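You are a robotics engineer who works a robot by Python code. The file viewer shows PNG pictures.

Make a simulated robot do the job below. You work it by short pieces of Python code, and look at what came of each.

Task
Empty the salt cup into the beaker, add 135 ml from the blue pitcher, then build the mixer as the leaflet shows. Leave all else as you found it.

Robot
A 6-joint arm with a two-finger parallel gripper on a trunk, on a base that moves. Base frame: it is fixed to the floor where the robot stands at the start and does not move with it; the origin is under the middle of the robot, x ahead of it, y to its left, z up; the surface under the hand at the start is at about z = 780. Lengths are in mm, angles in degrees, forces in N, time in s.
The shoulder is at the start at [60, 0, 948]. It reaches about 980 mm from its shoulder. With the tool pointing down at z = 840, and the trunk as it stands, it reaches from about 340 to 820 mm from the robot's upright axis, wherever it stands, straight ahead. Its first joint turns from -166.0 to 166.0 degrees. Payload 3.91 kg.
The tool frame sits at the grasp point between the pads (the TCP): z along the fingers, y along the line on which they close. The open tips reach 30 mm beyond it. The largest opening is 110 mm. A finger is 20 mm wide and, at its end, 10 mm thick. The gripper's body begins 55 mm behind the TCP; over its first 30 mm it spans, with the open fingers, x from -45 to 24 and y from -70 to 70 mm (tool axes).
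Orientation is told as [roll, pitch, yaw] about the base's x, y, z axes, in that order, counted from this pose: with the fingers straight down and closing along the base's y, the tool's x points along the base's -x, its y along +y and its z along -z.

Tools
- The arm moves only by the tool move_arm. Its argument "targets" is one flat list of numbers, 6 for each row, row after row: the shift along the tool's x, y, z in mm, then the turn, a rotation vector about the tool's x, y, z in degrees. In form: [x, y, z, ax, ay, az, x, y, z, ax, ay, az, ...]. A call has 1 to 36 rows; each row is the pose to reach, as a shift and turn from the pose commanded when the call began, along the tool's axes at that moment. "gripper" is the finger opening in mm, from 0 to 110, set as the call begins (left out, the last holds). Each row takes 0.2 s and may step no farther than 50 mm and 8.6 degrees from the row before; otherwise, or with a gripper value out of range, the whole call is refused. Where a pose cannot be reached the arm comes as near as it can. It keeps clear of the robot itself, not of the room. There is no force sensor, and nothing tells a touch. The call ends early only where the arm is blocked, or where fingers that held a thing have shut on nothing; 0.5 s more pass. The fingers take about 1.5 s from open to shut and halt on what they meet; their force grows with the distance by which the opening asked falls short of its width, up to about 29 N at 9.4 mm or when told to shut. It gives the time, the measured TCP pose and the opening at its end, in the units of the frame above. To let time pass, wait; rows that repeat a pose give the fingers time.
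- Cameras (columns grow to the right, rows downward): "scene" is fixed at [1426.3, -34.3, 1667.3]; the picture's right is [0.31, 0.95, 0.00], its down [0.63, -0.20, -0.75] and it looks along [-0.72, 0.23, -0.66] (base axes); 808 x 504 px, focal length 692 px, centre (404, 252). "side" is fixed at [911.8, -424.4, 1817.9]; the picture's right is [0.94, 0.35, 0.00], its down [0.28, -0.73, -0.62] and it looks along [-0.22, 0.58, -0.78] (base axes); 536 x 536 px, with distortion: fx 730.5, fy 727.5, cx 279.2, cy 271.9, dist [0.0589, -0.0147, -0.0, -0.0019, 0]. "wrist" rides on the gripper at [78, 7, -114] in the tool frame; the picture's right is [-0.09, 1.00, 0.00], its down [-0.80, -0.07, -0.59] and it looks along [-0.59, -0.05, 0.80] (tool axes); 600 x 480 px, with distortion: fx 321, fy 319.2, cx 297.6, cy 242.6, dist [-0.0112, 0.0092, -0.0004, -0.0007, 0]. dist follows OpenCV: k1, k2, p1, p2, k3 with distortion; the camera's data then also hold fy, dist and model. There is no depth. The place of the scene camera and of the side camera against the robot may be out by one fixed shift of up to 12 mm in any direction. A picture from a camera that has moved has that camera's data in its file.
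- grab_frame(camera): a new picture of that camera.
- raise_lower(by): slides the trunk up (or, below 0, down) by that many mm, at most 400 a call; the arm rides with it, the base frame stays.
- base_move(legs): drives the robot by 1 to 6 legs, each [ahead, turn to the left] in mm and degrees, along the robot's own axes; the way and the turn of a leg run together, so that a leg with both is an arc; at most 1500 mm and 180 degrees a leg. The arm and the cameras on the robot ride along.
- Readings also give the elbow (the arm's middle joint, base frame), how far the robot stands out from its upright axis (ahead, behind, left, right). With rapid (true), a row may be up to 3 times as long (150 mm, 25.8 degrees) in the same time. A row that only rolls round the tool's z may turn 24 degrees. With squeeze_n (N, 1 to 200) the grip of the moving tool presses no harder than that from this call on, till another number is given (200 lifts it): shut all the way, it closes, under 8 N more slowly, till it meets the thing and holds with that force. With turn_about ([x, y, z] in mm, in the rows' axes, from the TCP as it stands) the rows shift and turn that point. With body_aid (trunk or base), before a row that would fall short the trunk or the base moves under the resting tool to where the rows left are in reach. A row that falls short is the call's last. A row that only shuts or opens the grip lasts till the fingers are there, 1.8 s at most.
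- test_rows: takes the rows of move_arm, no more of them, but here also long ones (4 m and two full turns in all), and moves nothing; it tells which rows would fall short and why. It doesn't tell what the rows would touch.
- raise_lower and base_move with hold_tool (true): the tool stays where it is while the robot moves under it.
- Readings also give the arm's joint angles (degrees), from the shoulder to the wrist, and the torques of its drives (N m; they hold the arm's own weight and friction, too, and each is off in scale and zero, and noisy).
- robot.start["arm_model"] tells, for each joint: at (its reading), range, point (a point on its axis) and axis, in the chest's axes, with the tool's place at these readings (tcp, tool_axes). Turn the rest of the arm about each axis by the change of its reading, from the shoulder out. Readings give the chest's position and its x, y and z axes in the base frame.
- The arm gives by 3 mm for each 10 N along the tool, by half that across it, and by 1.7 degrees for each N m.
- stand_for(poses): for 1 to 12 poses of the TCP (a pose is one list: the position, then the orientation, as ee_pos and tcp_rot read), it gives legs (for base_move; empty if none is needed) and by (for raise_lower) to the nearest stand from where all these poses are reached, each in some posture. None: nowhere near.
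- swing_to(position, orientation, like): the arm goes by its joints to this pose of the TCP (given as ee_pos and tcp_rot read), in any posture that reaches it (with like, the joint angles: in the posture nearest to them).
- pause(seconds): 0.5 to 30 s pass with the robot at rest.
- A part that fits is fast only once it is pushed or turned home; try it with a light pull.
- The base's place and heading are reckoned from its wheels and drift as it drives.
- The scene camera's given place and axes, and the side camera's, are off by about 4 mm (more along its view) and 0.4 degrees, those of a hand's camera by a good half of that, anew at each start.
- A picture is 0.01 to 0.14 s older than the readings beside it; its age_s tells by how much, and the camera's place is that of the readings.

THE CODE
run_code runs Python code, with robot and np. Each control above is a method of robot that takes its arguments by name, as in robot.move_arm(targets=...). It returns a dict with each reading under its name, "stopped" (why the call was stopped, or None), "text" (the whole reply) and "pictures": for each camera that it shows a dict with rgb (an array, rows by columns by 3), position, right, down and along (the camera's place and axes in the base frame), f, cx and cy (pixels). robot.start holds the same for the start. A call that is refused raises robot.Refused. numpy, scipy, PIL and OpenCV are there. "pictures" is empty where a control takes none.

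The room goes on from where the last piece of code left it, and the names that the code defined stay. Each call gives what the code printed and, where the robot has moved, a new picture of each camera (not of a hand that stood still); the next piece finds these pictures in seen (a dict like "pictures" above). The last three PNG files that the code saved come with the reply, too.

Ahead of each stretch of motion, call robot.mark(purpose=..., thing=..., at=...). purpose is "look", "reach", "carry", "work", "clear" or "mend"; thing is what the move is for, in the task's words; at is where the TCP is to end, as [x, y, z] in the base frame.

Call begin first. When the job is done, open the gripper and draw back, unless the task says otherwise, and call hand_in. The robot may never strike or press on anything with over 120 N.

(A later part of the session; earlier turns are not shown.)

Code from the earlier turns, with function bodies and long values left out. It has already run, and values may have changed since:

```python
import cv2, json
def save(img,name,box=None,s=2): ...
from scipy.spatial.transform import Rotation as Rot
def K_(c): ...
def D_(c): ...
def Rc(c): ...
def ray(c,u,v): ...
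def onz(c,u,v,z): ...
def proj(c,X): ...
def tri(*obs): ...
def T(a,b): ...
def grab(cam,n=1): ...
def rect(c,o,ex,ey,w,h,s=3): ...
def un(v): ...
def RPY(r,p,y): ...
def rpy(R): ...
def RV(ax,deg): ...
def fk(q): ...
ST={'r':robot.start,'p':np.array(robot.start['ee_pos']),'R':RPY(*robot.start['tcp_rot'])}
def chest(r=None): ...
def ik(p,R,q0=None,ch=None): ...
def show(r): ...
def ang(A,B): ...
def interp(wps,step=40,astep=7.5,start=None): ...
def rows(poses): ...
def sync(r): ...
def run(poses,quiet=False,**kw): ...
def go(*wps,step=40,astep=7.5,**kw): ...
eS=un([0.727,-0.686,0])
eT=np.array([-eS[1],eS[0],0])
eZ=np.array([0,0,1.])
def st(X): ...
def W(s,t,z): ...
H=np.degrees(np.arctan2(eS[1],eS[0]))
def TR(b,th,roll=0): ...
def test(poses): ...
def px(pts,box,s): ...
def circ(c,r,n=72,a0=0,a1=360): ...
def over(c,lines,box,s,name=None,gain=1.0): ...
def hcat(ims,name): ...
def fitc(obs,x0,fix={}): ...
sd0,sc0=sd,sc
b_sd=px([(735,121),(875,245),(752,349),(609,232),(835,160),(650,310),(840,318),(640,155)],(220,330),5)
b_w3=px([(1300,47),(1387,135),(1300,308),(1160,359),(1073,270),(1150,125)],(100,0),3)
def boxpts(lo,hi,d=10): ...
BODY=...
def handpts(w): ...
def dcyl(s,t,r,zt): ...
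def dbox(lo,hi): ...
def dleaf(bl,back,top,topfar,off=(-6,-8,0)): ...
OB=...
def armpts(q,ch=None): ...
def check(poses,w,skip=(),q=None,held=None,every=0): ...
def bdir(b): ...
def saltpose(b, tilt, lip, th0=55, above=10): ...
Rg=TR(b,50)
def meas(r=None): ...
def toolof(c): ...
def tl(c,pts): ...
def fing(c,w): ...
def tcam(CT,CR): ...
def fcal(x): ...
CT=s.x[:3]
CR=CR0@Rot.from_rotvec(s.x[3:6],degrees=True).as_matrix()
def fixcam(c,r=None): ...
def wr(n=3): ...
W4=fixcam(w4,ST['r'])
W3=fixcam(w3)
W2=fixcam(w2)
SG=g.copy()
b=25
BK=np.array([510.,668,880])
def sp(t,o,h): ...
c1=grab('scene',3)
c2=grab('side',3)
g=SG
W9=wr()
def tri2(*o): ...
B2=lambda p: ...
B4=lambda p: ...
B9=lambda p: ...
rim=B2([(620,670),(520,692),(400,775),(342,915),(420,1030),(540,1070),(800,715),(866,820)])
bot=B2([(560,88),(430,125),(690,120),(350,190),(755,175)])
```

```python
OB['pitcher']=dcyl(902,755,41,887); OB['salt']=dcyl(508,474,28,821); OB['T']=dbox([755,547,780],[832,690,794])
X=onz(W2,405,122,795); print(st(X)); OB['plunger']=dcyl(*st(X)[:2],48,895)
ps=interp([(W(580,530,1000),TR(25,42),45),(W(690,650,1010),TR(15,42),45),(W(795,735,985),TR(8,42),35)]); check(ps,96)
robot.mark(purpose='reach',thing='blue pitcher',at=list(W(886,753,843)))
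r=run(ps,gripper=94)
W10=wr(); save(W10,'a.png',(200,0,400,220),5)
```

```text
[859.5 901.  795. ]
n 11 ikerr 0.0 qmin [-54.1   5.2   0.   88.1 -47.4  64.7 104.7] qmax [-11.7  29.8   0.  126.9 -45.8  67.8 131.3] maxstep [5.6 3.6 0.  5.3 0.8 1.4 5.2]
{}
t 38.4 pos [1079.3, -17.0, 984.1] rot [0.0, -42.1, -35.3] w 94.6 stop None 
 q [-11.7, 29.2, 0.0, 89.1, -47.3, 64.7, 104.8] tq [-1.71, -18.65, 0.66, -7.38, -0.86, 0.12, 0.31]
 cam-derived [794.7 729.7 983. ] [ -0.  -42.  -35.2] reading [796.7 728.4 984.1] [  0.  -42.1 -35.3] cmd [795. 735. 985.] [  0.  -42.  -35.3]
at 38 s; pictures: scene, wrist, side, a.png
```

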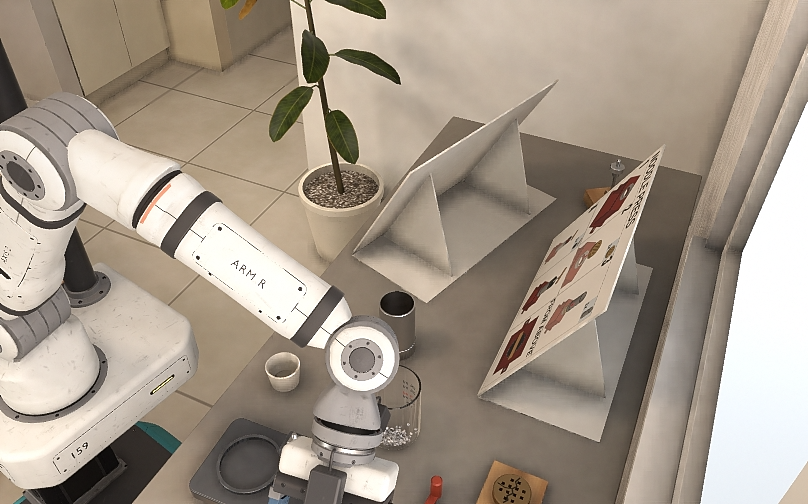

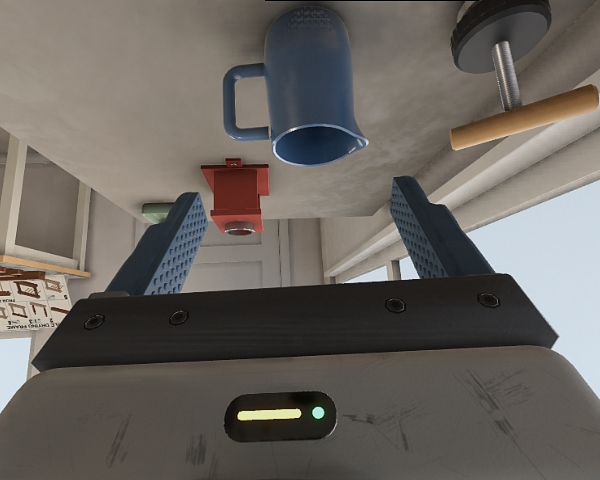

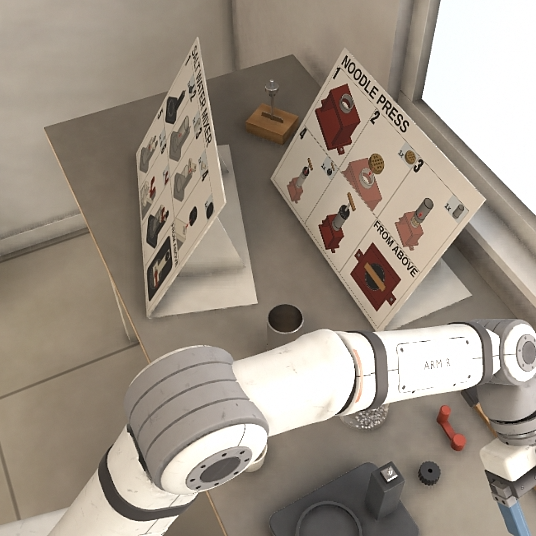

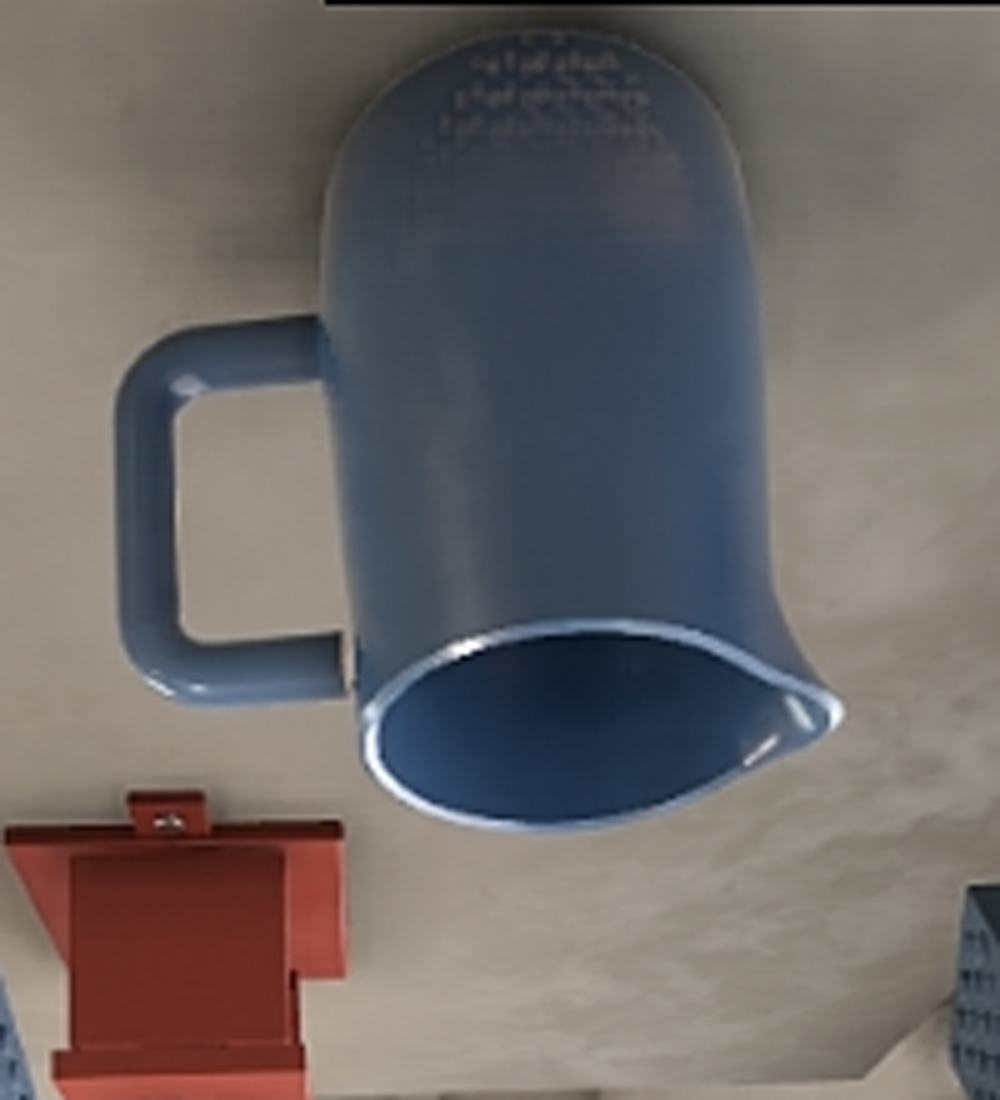

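```python
B10=lambda p:px(p,(200,0),5)
rim10=B10([(600,625),(530,631),(460,650),(400,688),(371,745),(400,793),(470,821),(550,828),(620,820),(670,630)])
x,e=fitc([(W2,rim),(W10,rim10)],[902,755,886,33]); print(x,e)
for z in (882,884,886,888): print(fitc([(W10,rim10)],[902,755,886,33],{2:z}),fitc([(W2,rim)],[902,755,886,33],{2:z}))
print('spout',tri2((W2,B2((838,1045))),(W4,B4((628,526))),(W10,B10((843,714)))))
print('h top',tri2((W2,B2((172,495))),(W4,B4((163,465))),(W9,B9((1288,668))),(W10,B10((166,660)))))
print('h bot',tri2((W2,B2((158,185))),(W4,B4((148,218))),(W9,B9((1278,497))),(W10,B10((163,375)))))
print(fitc([(W10,B10([(550,29),(470,40),(620,40),(410,70),(670,70)]))],[930,760,780,30],{2:781}))
PC=x.copy()
def sil(c,p,C):
    o,d=ray(c,*p); k=((C-o)[:2]@d[:2])/(d[:2]@d[:2]); X=o+k*d; return round(float(X[2]),1),round(float(np.linalg.norm((X-C)[:2])),1)
C=W(*PC[:3])
print('L',[sil(W10,p,C) for p in B10([(345,135),(328,190),(321,250),(321,300),(331,430),(340,520),(352,610),(360,700)])])
print('R',[sil(W10,p,C) for p in B10([(722,125),(744,185),(755,250),(762,330),(766,420),(768,510),(774,590),(795,650),(825,690)])])
def onpl(c,p,P0,n):
    o,d=ray(c,*p); return o+d*((P0-o)@n)/(d@n)
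for n,p in [('in',(176,520)),('out',(117,520)),('lo in',(250,392)),('lo out',(250,320)),('hi in',(260,640)),('hi out',(260,703)),('tip',(843,714))]:
    X=onpl(W10,B10(p),C,bdir(8)); print(n,round((X-C)@bdir(98),1),round(X[2],1))
wl=B2([(390,805),(450,835),(540,848),(640,830),(720,793),(790,735)])
for z in (835,840,845,850): print('water',fitc([(W2,wl)],[902,755,z,35],{2:z,0:fitc([(W2,rim)],PC,{2:PC[2]})[0][0],1:fitc([(W2,rim)],PC,{2:PC[2]})[0][1]}))
```

```text
[903.8 757.4 883.6  33.6] 0.38
(array([906.7, 758.3, 882. ,  34.3]), 0.2) (array([904.6, 758.5, 882. ,  33.6]), 0.41)
(array([903. , 757.7, 884. ,  33.7]), 0.2) (array([903.6, 756.7, 884. ,  33.4]), 0.4)
(array([899.3, 757. , 886. ,  33.2]), 0.19) (array([902.5, 754.9, 886. ,  33.2]), 0.4)
(array([895.6, 756.4, 888. ,  32.7]), 0.19) (array([901.4, 753.2, 888. ,  33. ]), 0.4)
spout (array([896.6, 802.7, 884.9]), [1.8, 2.5, 1.6])
h top (array([913. , 689.9, 863.9]), [1.6, 1.1, 0.4, 0.8])
h bot (array([913.4, 690.4, 807. ]), [1.0, 1.1, 0.5, 0.5])
(array([901.3, 756.4, 781. ,  34.3]), 0.11)
L [(763.1, 33.0), (775.4, 36.5), (788.2, 38.1), (798.6, 38.5), (824.6, 37.7), (842.1, 36.8), (859.1, 35.4), (875.7, 34.7)]
R [(770.9, 34.7), (784.6, 37.4), (798.1, 38.1), (814.1, 37.9), (831.3, 37.0), (848.1, 35.8), (862.9, 35.4), (874.5, 37.8), (882.8, 41.8)]
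in -65.8 836.0
out -76.3 834.9
lo in -52.1 811.6
lo out -51.8 796.8
hi in -51.6 860.6
hi out -52.0 872.4
tip 45.1 883.0
water (array([903.8, 757.1, 835. ,  40.6]), 0.82)
water (array([903.8, 757.1, 840. ,  36.3]), 0.3)
water (array([903.8, 757.1, 845. ,  32.2]), 0.53)
water (array([903.8, 757.1, 850. ,  28.2]), 1.38)
at 38 s; pictures: none, as the robot has not moved
```

```python
def flow(wps,step=40,astep=7.5,start=None,ease=(2,3),rnd=1.0):
    "smooth path: rounded corners, eased start and end"
    p0,Rs=start or (ST['p'],ST['R']); k=20
    d=[(p0,Rs)]+interp([(w[0],w[1],(w[2] if len(w)>2 else step)/k,(w[3] if len(w)>3 else astep)/k) for w in wps],start=(p0,Rs))
    Pp=np.array([a for a,_ in d]); Qq=Rot.from_matrix([b for _,b in d]).as_quat()
    for i in range(1,len(Qq)):
        if Qq[i]@Qq[i-1]<0: Qq[i]*=-1
    X=np.hstack([Pp,Qq]); N=len(X)-1; Y=X.copy()
    for i in range(N+1):
        h=min(int(k*rnd),i,N-i); Y[i]=X[i-h:i+h+1].mean(0)
    n=1
    while True:
        v=np.array([min(1,(i+.7)/(ease[0]+.7),((n-i-.5)/(ease[1]+.5))**1.3) for i in range(n)])
        if v.sum()>=N/k-1e-6: break
        n+=1
    u=np.cumsum(v)/v.sum()*N
    Z=np.stack([np.interp(u,np.arange(N+1),Y[:,j]) for j in range(7)],1)
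    return [(z[:3],Rot.from_quat(z[3:]).as_matrix()) for z in Z]
PC=np.array([903.3,757.2,884]); Rp=TR(8.3,55); PG=W(*PC[:2],827.5)-Rp[:,2]*15
ps=flow([(PG-Rp[:,2]*60,Rp,40)]); check(ps+interp([(PG,Rp,10)],start=ps[-1]),92)
r=run(ps,gripper=91)
W11=wr()
def ftrack(c,w,L=60): return [tl(c,[[10,s*w/2,30+L],[-10,s*w/2,30+L],[-10,s*(w/2+10),30+L],[10,s*(w/2+10),30+L],[10,s*w/2,30+L]]) for s in (-1,1)]
C=W(*PC); hb=-bdir(98.3)
handle=np.array([C+hb*a+eZ*(z-884) for a,z in [(38,804.2),(71,804.2),(71,866.5),(38,866.5)]])
over(W11,[circ(C,33.6),handle,circ(W(*PC[:2],810),38.2)]+ftrack(W11,92,45),(130,60,440,310),4,'a.png');
```

```text
n 13 ikerr 0.0 qmin [-11.7  30.5   0.   88.7 -72.8  56.3 106. ] qmax [ -5.4  46.2   0.   92.8 -48.4  64.3 127.4] maxstep [0.8 3.2 0.  1.5 5.6 1.6 5.6]
{('pitcher', 'fing'): (3.0, 10), ('pitcher', 'body'): (1.1, 12), ('plunger', 'body'): (31.4, 12), ('table', 'body'): (31.1, 12), ('table', 'fing'): (30.7, 12)}
t 40.2 pos [1126.3, -34.1, 869.3] rot [-0.2, -54.9, -35.3] w 90.5 stop None 
 q [-10.1, 41.7, 0.0, 93.0, -68.5, 60.2, 126.0] tq [-1.51, -21.69, 0.37, -6.11, -0.88, 0.58, 0.17]
 cam-derived [841.9 746.8 868.1] [  0.1 -54.7 -35.2] reading [842.6 748.2 869.3] [ -0.2 -54.9 -35.3] cmd [842.5 748.3 870.5] [ -0. -55. -35.]
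at 40 s; pictures: scene, wrist, side, a.png
```

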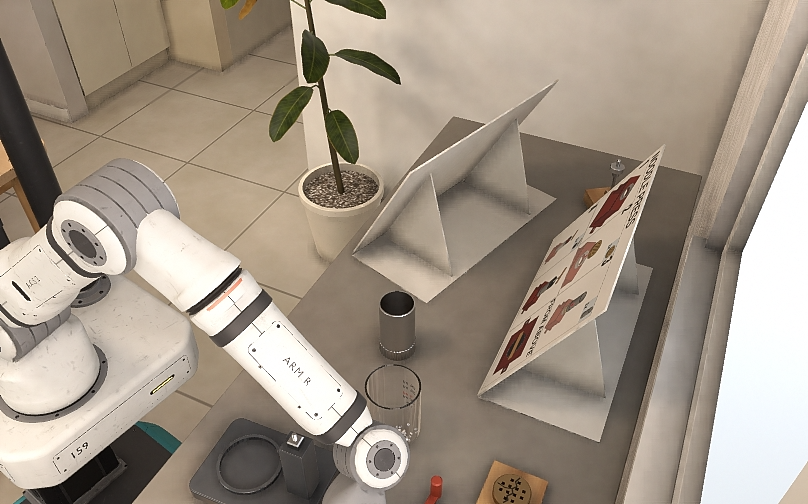

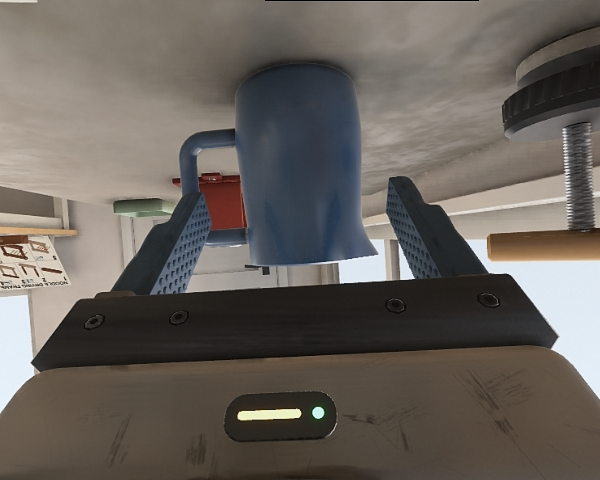

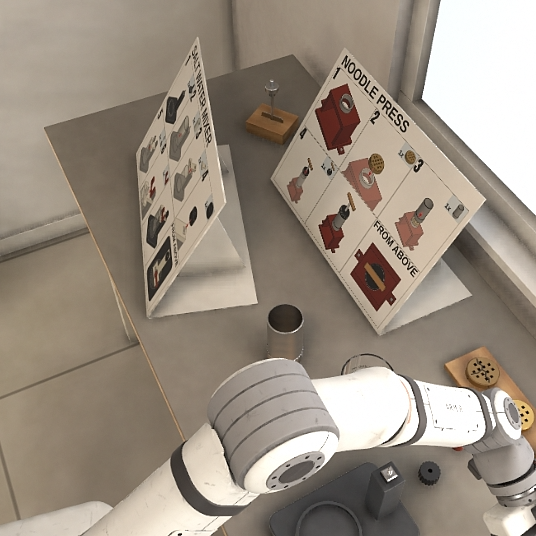

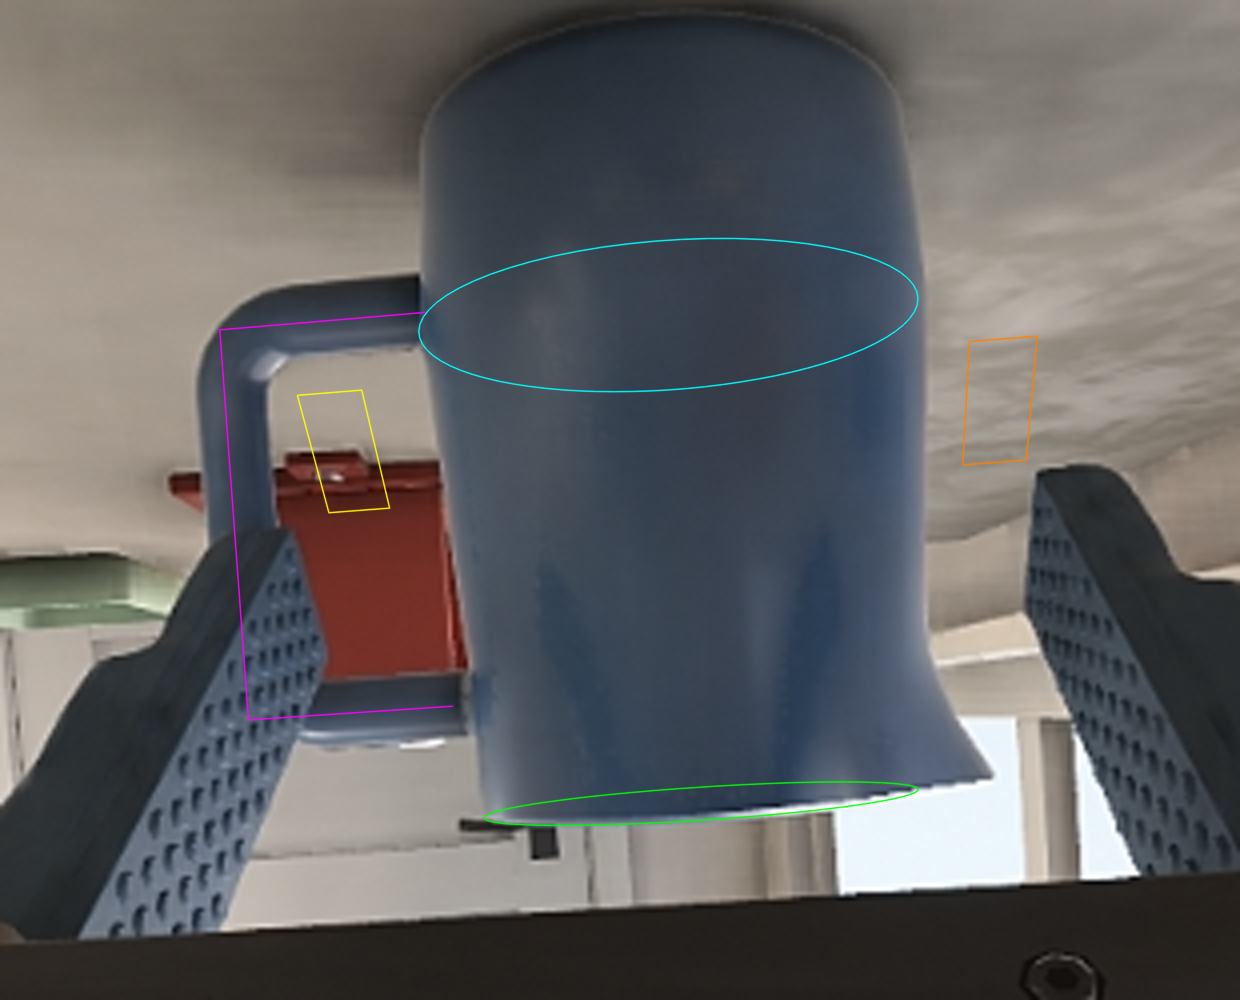

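```python
PG=PG+bdir(98.3)*1.0
r=run(flow([(PG,Rp,16)],ease=(1,2)))
r=run([(PG,Rp)],gripper=0,squeeze_n=200)
W12=wr(); PGm=toolof(W12)
over(W12,[circ(C,33.6),handle,circ(W(*PC[:2],810),38.2),circ(W(*PC[:2],780),34.5)],(110,60,440,310),4,'a.png');
```

```text
t 41.9 pos [1167.2, -63.6, 834.7] rot [0.0, -54.8, -35.2] w 90.5 stop None 
 q [-5.2, 46.1, 0.0, 90.9, -72.6, 56.2, 127.3] tq [-1.78, -22.56, 0.03, -6.16, -0.7, 0.67, 0.25]
t 42.9 pos [1166.4, -63.9, 835.3] rot [0.0, -54.8, -35.2] w 75.4 stop None 
 q [-5.2, 46.1, 0.0, 90.8, -72.6, 56.2, 127.1] tq [-1.63, -21.48, 0.26, -6.29, -0.69, 0.49, 0.16]
 cam-derived [891.3 753.4 835. ] [  0.  -54.9 -35.1] reading [892.2 754.  835.3] [  0.  -54.8 -35.2] cmd [891.  756.4 836.1] [ -0. -55. -35.]
at 43 s; pictures: scene, wrist, side, a.png
```

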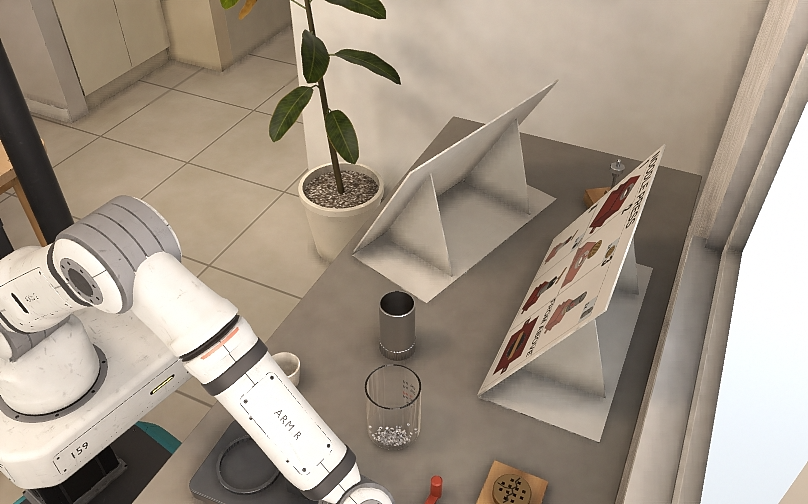

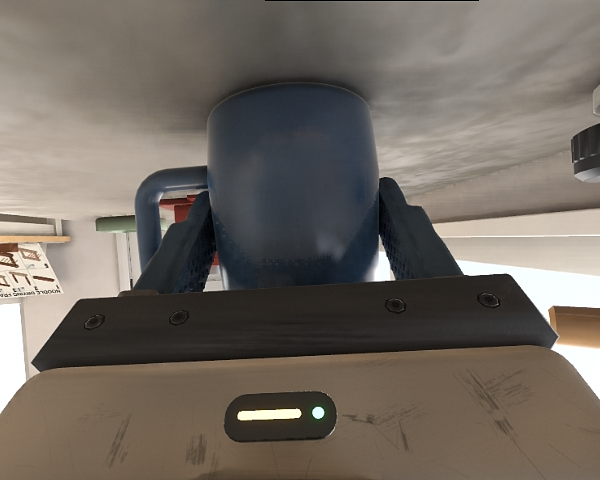

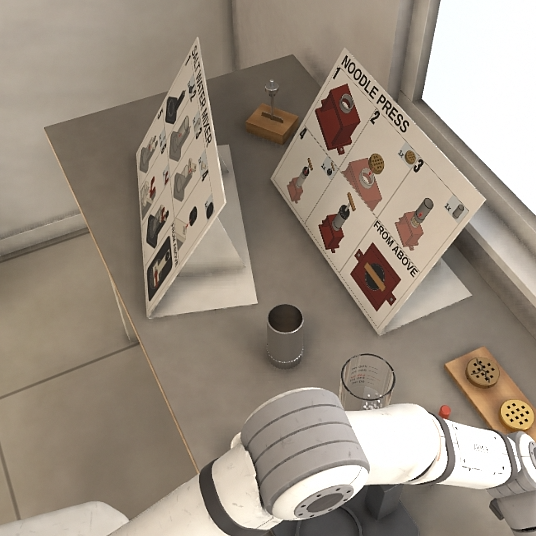

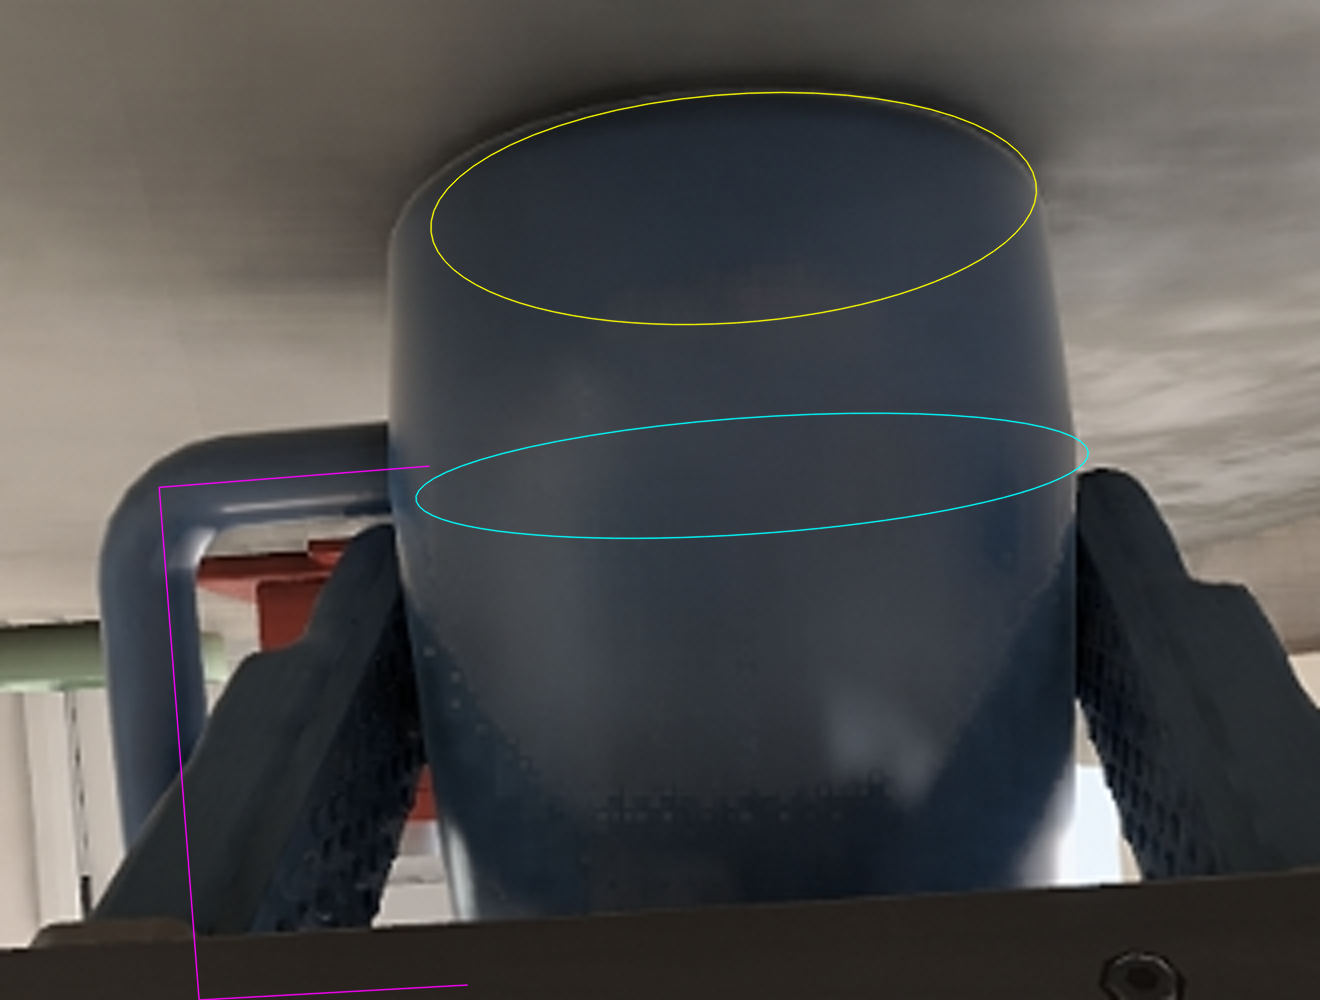

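```python
# pitcher frame: x toward spout, z up, origin base centre
PO=PG+Rp[:,2]*14; PO[2]=780.7
def PR(sb,tilt): return RV(eZ,sb+H)@RV([0,1,0],tilt)
Rpf=PR(98.3,0); Tt=Rpf.T@(PG-PO); TRr=Rpf.T@Rp
hz=[0,3,10,20,30,45,60,75,90,104]; hr=[34,35.3,37.2,38.3,38.5,37.8,36.7,35.5,34.7,34.6]
def prad(z,a): return np.interp(z,hz,hr)+11*np.clip((z-78)/26,0,1)**1.5*np.exp(-(a/0.36)**2)
zz,aa=np.meshgrid(np.linspace(0,104,27),np.linspace(-np.pi,np.pi,49)); rr=prad(zz,aa)
PP=np.stack([rr*np.cos(aa),rr*np.sin(aa),zz],-1).reshape(-1,3); PP=np.vstack([PP,boxpts([-77,-5,19],[-38,5,92],10)])
PT=(PP-Tt)@TRr; TIP=np.array([45.,0,104])
G=np.stack(np.meshgrid(np.arange(-40,48,.8),np.arange(-40,40,.8),np.arange(4.4,104,.8),indexing='ij'),-1).reshape(-1,3)
G=G[np.hypot(G[:,0],G[:,1])<prad(G[:,2],np.arctan2(G[:,1],G[:,0]))-2.2]; dv=.8**3/1000
print('V0',(G[:,2]<61.5).sum()*dv)
def ret(t,head=0):
    n=np.array([-np.sin(np.radians(t)),0,np.cos(np.radians(t))]); zs=np.linspace(70,104,35); lip=max(np.stack([prad(zs,0)-2.2,0*zs,zs],1)@n)
    return (G@n<lip+head).sum()*dv
print([(t,round(ret(t)),round(ret(t,2))) for t in range(40,92,3)])
def ppose(sb,tilt,o,h):
    R=PR(sb,tilt); org=W(*BK)+bdir(sb)*o+eZ*h-R@TIP; return org+R@Tt,R@TRr
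def pprof(t): return np.interp(t,[0,25,45,60,75,90],[-30,-20,-13,-13,-13,-13]),np.interp(t,[0,25,45,60,75,90],[135,85,42,32,22,18])
def vis(cam,X,p,R,q):
    o=np.array(cam['position'])+W(-6,-8,0); C,rad=armpts(q); pts=np.vstack([C,BODY@R.T+p,PT@R.T+p]); rad=np.r_[rad,np.full(len(pts)-len(C),4)]
    out=''
    for x in X:
        d=un(o-x); out+='#' if (np.linalg.norm(np.cross(pts-x,d),axis=1)<rad).any() else '.'
    return out
OB.pop('pitcher',None)
for sb in (85,100,115,130,145):
    pp=[ppose(sb,t,*pprof(t)) for t in range(0,86,5)]
    print('sb',sb); check(pp,75,held=PT,q=np.array([-40,20,0,110,-50,60,130.]))
    q,_=ik(*pp[-2],[-40,30,0,90,-50,100,60]); X=circ(W(*BK[:2],815),37,13)[:12]
    print('  scene',vis(sc0,X,*pp[-2],q),'side',vis(sd0,X,*pp[-2],q))
p,R=pp[-2]; c=dict(W12); c['position']=p+R@CT; c['right'],c['down'],c['along']=CR@R.T; print(proj(c,X))
```

```text
V0 227.68844800000005
[(40, 248, 258), (43, 232, 242), (46, 214, 225), (49, 195, 207), (52, 173, 185), (55, 149, 162), (58, 126, 138), (61, 105, 117), (64, 87, 98), (67, 71, 82), (70, 57, 67), (73, 45, 54), (76, 35, 43), (79, 26, 34), (82, 18, 25), (85, 12, 18), (88, 6, 12), (91, 3, 8)]
sb 85
n 18 ikerr 99.9 qmin [-47.1  33.7   0.   78.5 -38.5  97.   73.5] qmax [-40.6  48.    0.   90.5 -26.8 115.  141.1] maxstep [0.5 1.9 0.  1.6 1.9 2.3 4.5]
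{('beaker', 'held'): (18.4, 9), ('tube', 'body'): (-1.6, 9), ('beaker', 'fing'): (4.4, 9), ('beaker', 'body'): (1.9, 15), ('tube', 'arm'): (23.9, 17), ('beaker', 'arm'): (34.0, 17)}
  scene ............ side .....####...
sb 100
n 18 ikerr 57.2 qmin [-48.2  27.5   0.   84.3 -47.   86.1  65.8] qmax [-43.2  47.4   0.  101.2 -37.4 115.  135.9] maxstep [0.4 2.  0.  1.6 1.7 2.9 4.4]
{('beaker', 'held'): (18.4, 9), ('tube', 'body'): (5.5, 9), ('beaker', 'fing'): (4.4, 9), ('beaker', 'body'): (1.9, 15), ('tube', 'arm'): (19.1, 17)}
  scene ............ side ....######..
sb 115
n 18 ikerr 7.6 qmin [-47.8  21.6   0.   89.6 -56.3  74.6  60.7] qmax [-45.4  47.    0.  111.1 -47.5 115.  131.7] maxstep [0.2 2.  0.  1.6 1.7 2.9 4.6]
{('beaker', 'held'): (18.4, 9), ('beaker', 'fing'): (4.4, 9), ('beaker', 'body'): (1.9, 15), ('tube', 'body'): (12.2, 17), ('tube', 'arm'): (13.2, 17)}
  scene ............ side ....#######.
sb 130
n 18 ikerr 0.0 qmin [-46.9  16.1   0.   98.9 -67.1  62.3  60.4] qmax [-45.7  42.8   0.  119.7 -58.4 106.1 128.4] maxstep [0.1 2.1 0.  1.5 1.7 2.9 4.5]
{('beaker', 'held'): (18.4, 9), ('beaker', 'fing'): (4.4, 9), ('post', 'held'): (26.1, 12), ('beaker', 'body'): (1.9, 15), ('tube', 'arm'): (9.2, 17), ('tube', 'body'): (30.2, 17)}
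  scene ............ side #..#########
sb 145
n 18 ikerr 0.0 qmin [-47.3  11.4   0.  108.9 -80.1  49.1  62.4] qmax [-41.4  38.2   0.  126.6 -71.1  96.3 126.4] maxstep [0.5 2.1 0.  1.2 1.9 3.  4.5]
{('beaker', 'held'): (18.4, 9), ('post', 'fing'): (22.9, 6), ('post', 'held'): (8.2, 12), ('beaker', 'fing'): (4.4, 9), ('beaker', 'body'): (1.9, 15), ('tube', 'arm'): (12.9, 17)}
  scene ............ side ############
[[543.9 250.9]
 [534.  275.1]
 [537.5 306.3]
 [553.3 340.5]
 [580.9 373.7]
 [618.7 399.6]
 [660.6 408.1]
 [690.4 387.1]
 [688.7 337.8]
 [654.6 283.1]
 [608.2 248. ]
 [568.8 239.3]]
at 43 s; pictures: none, as the robot has not moved
```

```python
sb=110
def pprof(t): return np.interp(t,[0,25,45,60,75,90],[-30,-20,-14,-14,-14,-14]),np.interp(t,[0,25,42,60,75,90],[165,90,52,39,32,26])
pp=[ppose(sb,t,*pprof(t)) for t in range(0,71,5)]
check(pp,75,held=PT,q=np.array([-40,20,0,110,-50,60,130.]))
robot.mark(purpose='carry',thing='blue pitcher',at=list(pp[7][0]))
r=run(flow([(PG+eZ*45,Rp,18)],ease=(2,1)))
W13=wr()
hcat([over(W12,[],(110,60,440,310),2),over(W13,[],(110,60,440,310),2)],'a.png')
```

```text
n 15 ikerr 0.0 qmin [-48.1  21.2   0.   88.6 -52.5  81.   74.2] qmax [-45.   44.7   0.  106.2 -44.2 112.9 129.7] maxstep [0.3 2.2 0.  1.6 1.5 2.9 4.5]
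{('beaker', 'held'): (24.3, 9), ('beaker', 'fing'): (10.8, 9), ('tube', 'body'): (20.7, 14), ('beaker', 'body'): (11.0, 14)}
t 44.4 pos [1168.7, -61.0, 879.3] rot [0.1, -54.7, -35.2] w 75.4 stop None 
 q [-5.3, 42.1, 0.0, 90.2, -69.7, 57.7, 122.0] tq [-1.06, -24.93, 0.74, -8.2, -1.43, 0.93, 0.3]
 cam-derived [891.1 755.  878.1] [  0.2 -54.7 -35.2] reading [891.9 757.7 879.3] [  0.1 -54.7 -35.2] cmd [891.  756.4 881.1] [  0. -55. -35.]
at 44 s; pictures: scene, wrist, side, a.png
```

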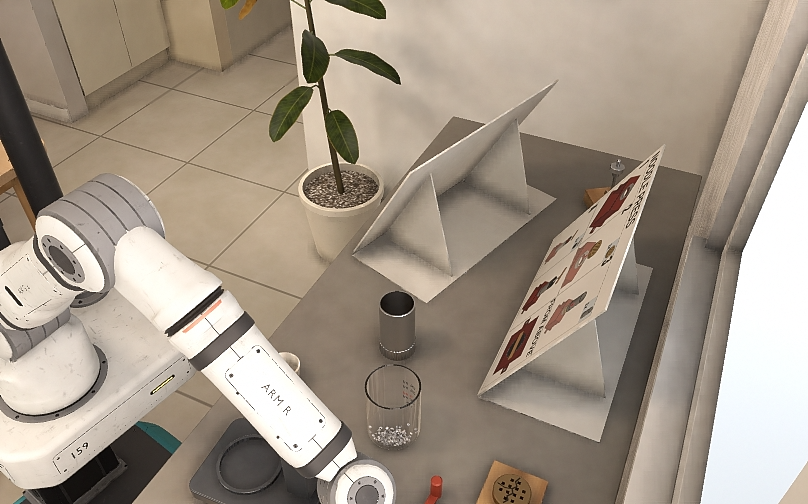

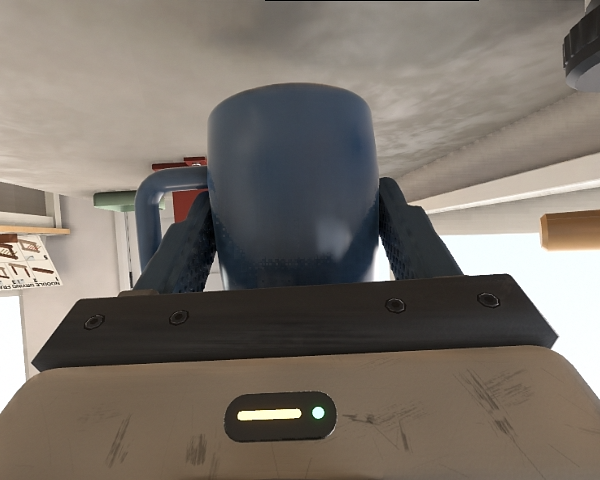

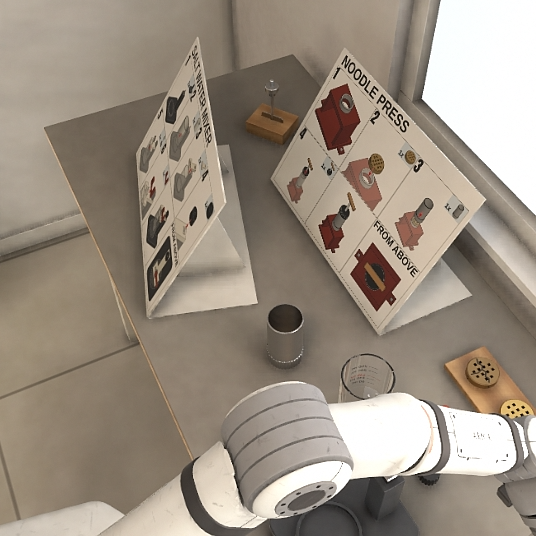

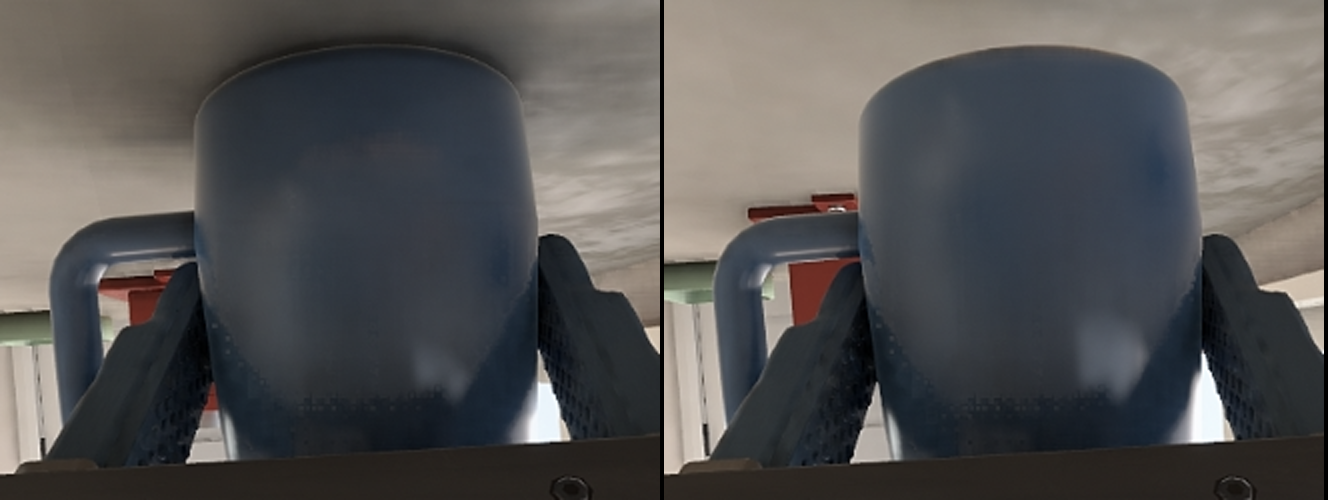

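```python
def pz(t): return ppose(sb,t,*pprof(t))
carry=[(W(870,750,965),Rp,32),(W(790,715,1005),TR(11,55),32),(W(600,640,1005),TR(18,55),32),(*ppose(sb,10,-26,145),28,5),(*pz(25),20,5),(*pz(37),15,4)]
ps=flow(carry); check(ps,75,held=PT)
r=run(ps)
W14=wr(); c1=grab('scene',4); c2=grab('side',4); sc_dry=c1; sd_dry=c2
def shift(c,d): e=dict(c); e['position']=np.array(c['position'])+d; return e
OFF=W(-7,-8,-1)
pm,Rm=toolof(W14); rimT=PT[:49*27].reshape(49,27,3)[:,-1]
hcat([over(shift(c1,OFF),[rimT@Rm.T+pm,circ(W(*BK),39)],(290,290,470,470),4),over(shift(c2,OFF),[rimT@Rm.T+pm,circ(W(*BK),39)],(260,280,440,460),4)],'a.png')
```

```text
n 25 ikerr 0.0 qmin [-47.4  21.2   0.   89.6 -69.2  58.4 102.1] qmax [ -5.8  41.2   0.  104.4 -44.7  95.  123.6] maxstep [3.6 2.7 0.  2.2 2.1 2.5 3.2]
{('post', 'held'): (24.3, 13), ('beaker', 'held'): (25.8, 24), ('beaker', 'fing'): (13.5, 24), ('tube', 'body'): (33.6, 24)}
t 49.8 pos [786.1, 65.1, 930.8] rot [-52.6, -40.8, 17.2] w 75.4 stop None 
 q [-46.2, 35.4, 0.0, 98.0, -44.7, 94.6, 102.4] tq [-1.27, -20.5, 0.66, -6.78, -1.3, 1.82, 0.14]
 cam-derived [526.5 585.7 929. ] [-52.5 -40.9  17.2] reading [527.1 586.8 930.8] [-52.6 -40.8  17.2] cmd [527.1 587.4 931.4] [-52.7 -40.9  17.3]
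at 50 s; pictures: scene, wrist, side, a.png
```

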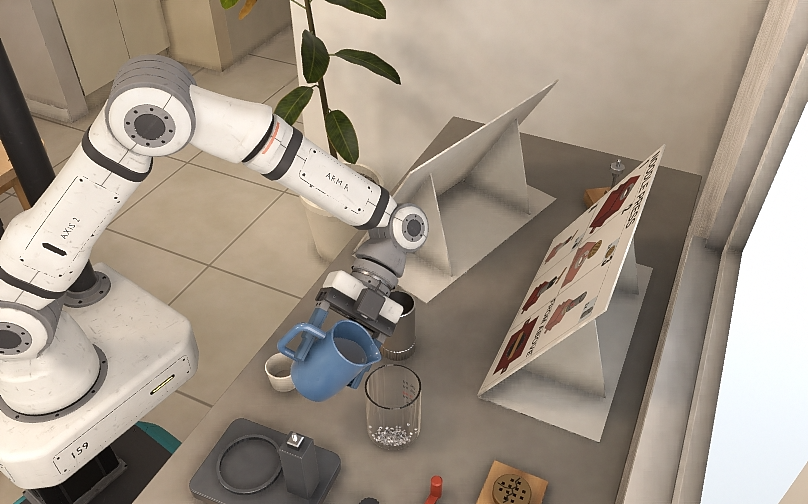

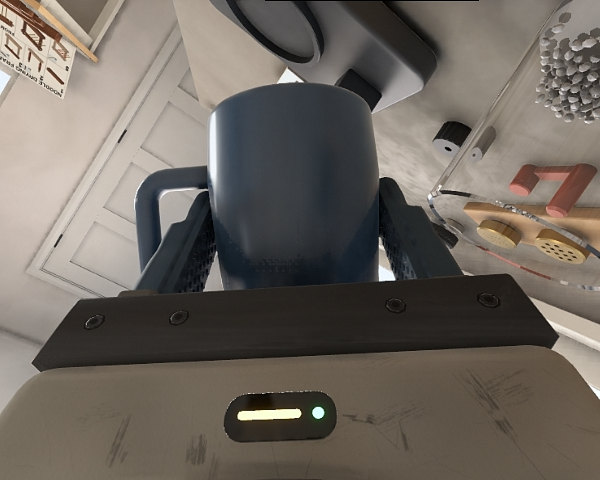

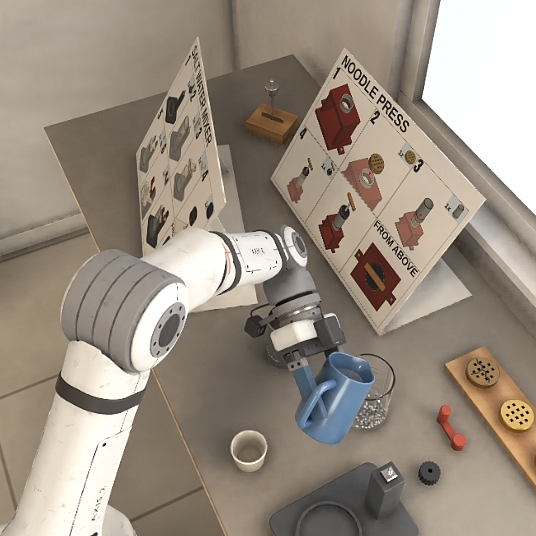

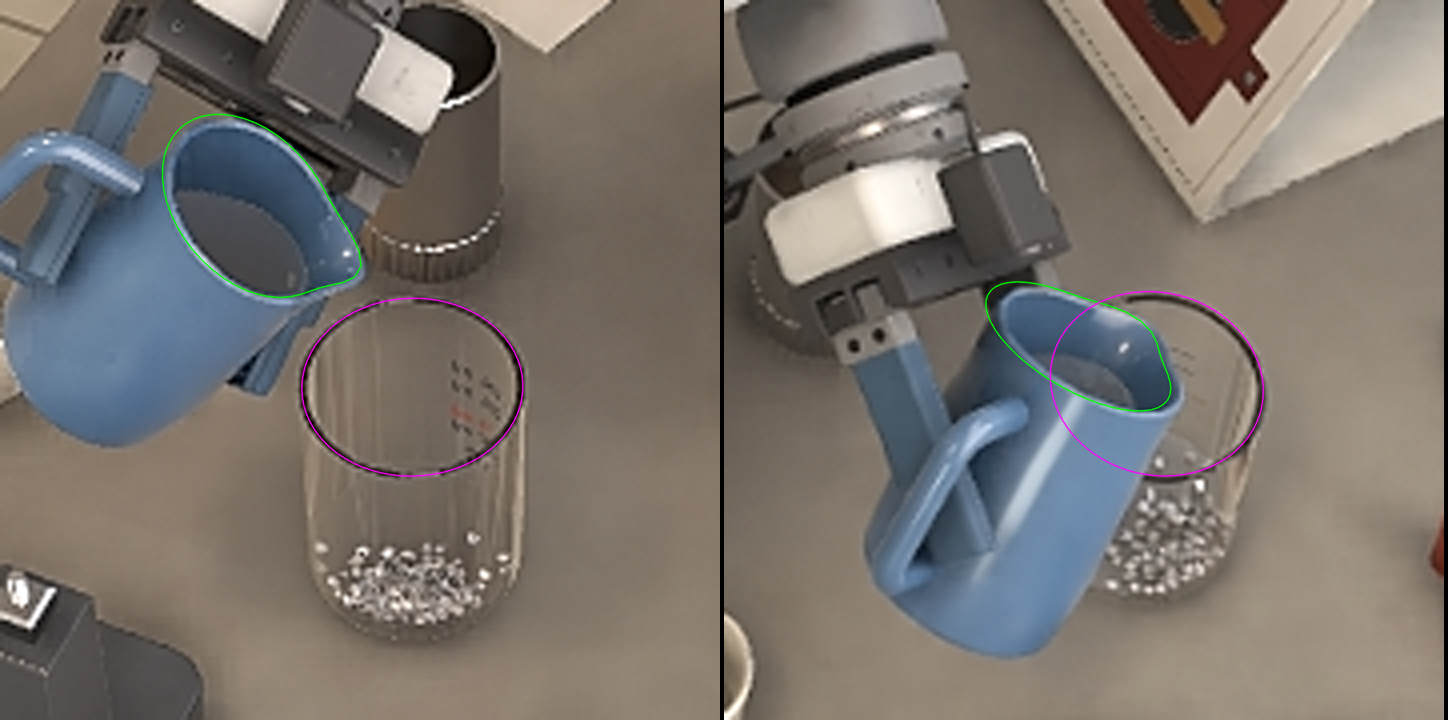

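```python
def unroll(c,cen,r,a0,a1,z0=775,z1=885,s=6):
    a,z=np.meshgrid(np.radians(np.linspace(a0,a1,int(abs(a1-a0)*np.pi/180*r*s))),np.arange(z1,z0,-1/s))
    X=W(cen[0],cen[1],0)+r*(np.cos(a)[...,None]*eS+np.sin(a)[...,None]*eT)+z[...,None]*eZ
    p=proj(c,X.reshape(-1,3)).reshape(a.shape+(2,)).astype(np.float32); im=cv2.remap(c['rgb'],p[...,0],p[...,1],cv2.INTER_CUBIC)
    for zz in range(780,int(z1),10): cv2.line(im,(0,int((z1-zz)*s)),(12,int((z1-zz)*s)),(0,255,0),1); cv2.putText(im,str(zz),(14,int((z1-zz)*s)+4),0,.35,(0,255,0),1)
    return im
c3=fitc([(W3,b_w3)],[510,668,880,39],{2:880})[0]; cs=fitc([(sd0,b_sd)],[510,668,880,39],{2:880})[0]; print(c3,cs)
hcat([unroll(W3,c3,40,80,170),unroll(sd0,cs,40,80,200),unroll(W9,BK,40,60,150)],'a.png')
over(W9,[circ(W(*BK),39),circ(W(*BK[:2],780),40)],(420,40,600,230),6,'b.png');
```

```text
[507.4 665.5 880.   38.2] [518.4 675.8 880.   38.7]
at 50 s; pictures: a.png, b.png
```

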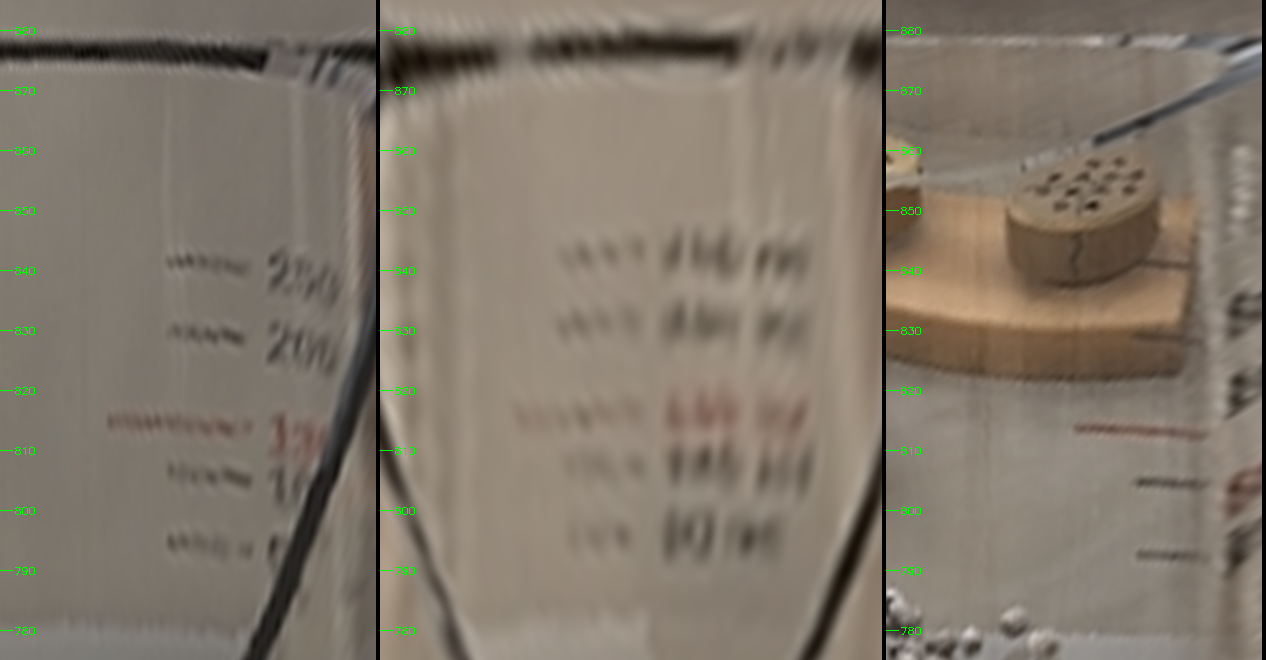

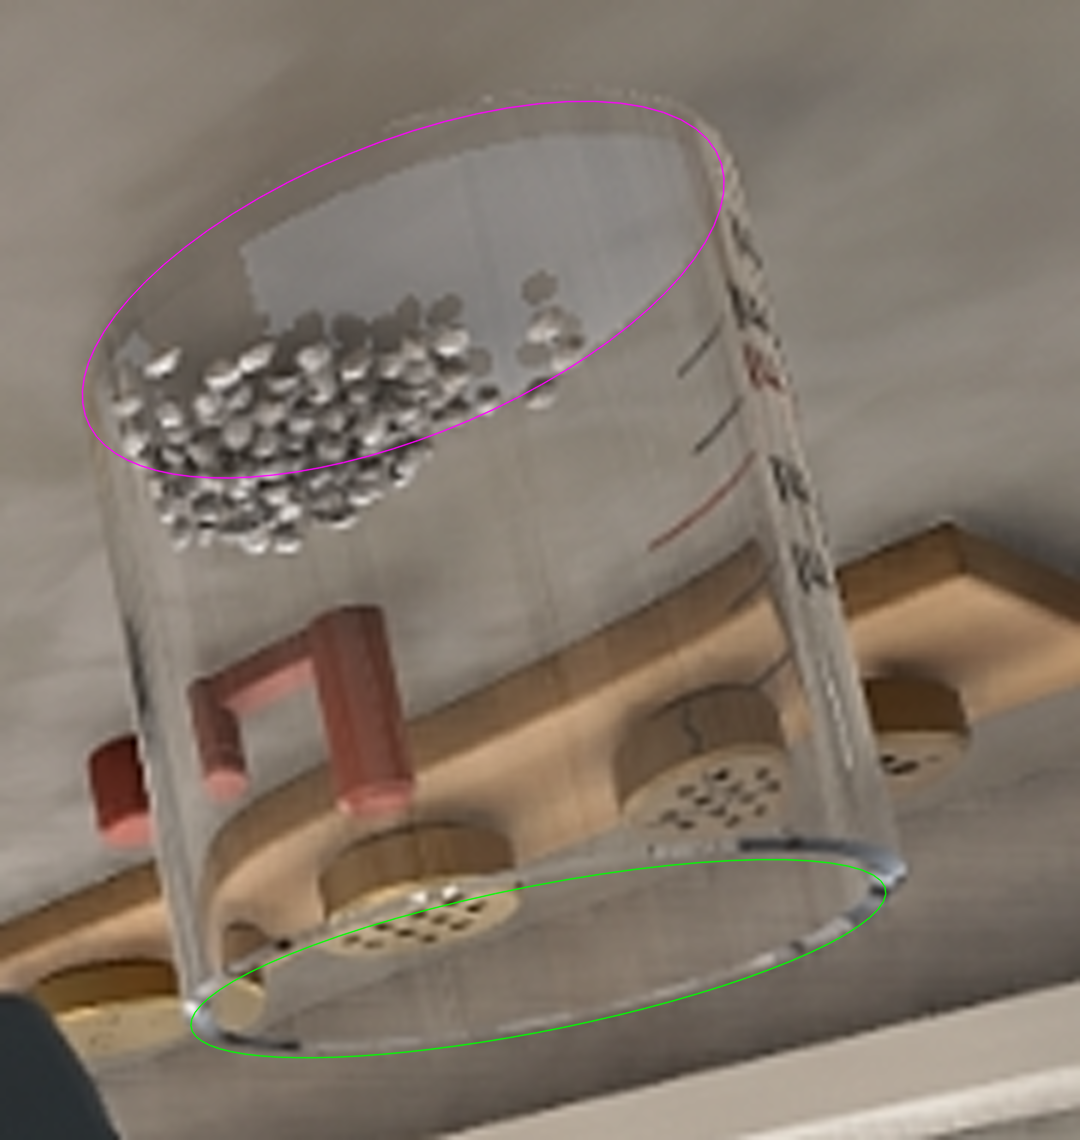

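```python
robot.mark(purpose='work',thing='blue pitcher',at=list(pz(63)[0]))
r=run([pz(t) for t in np.r_[39,41,np.linspace(42.5,53,9)]])
fr=[robot.grab_frame(camera='scene')['pictures']['scene'] for i in range(4)]
hcat([over(f,[],(345,335,435,460),4) for f in fr],'a.png')
```

```text
t 52.9 pos [787.7, 66.5, 930.2] rot [-66.6, -29.5, 25.4] w 75.4 stop None 
 q [-45.5, 40.3, 0.0, 93.3, -44.2, 103.3, 89.1] tq [-1.23, -22.08, 1.29, -7.28, -1.12, 2.01, 0.15]
at 54 s; pictures: scene, wrist, side, a.png
```

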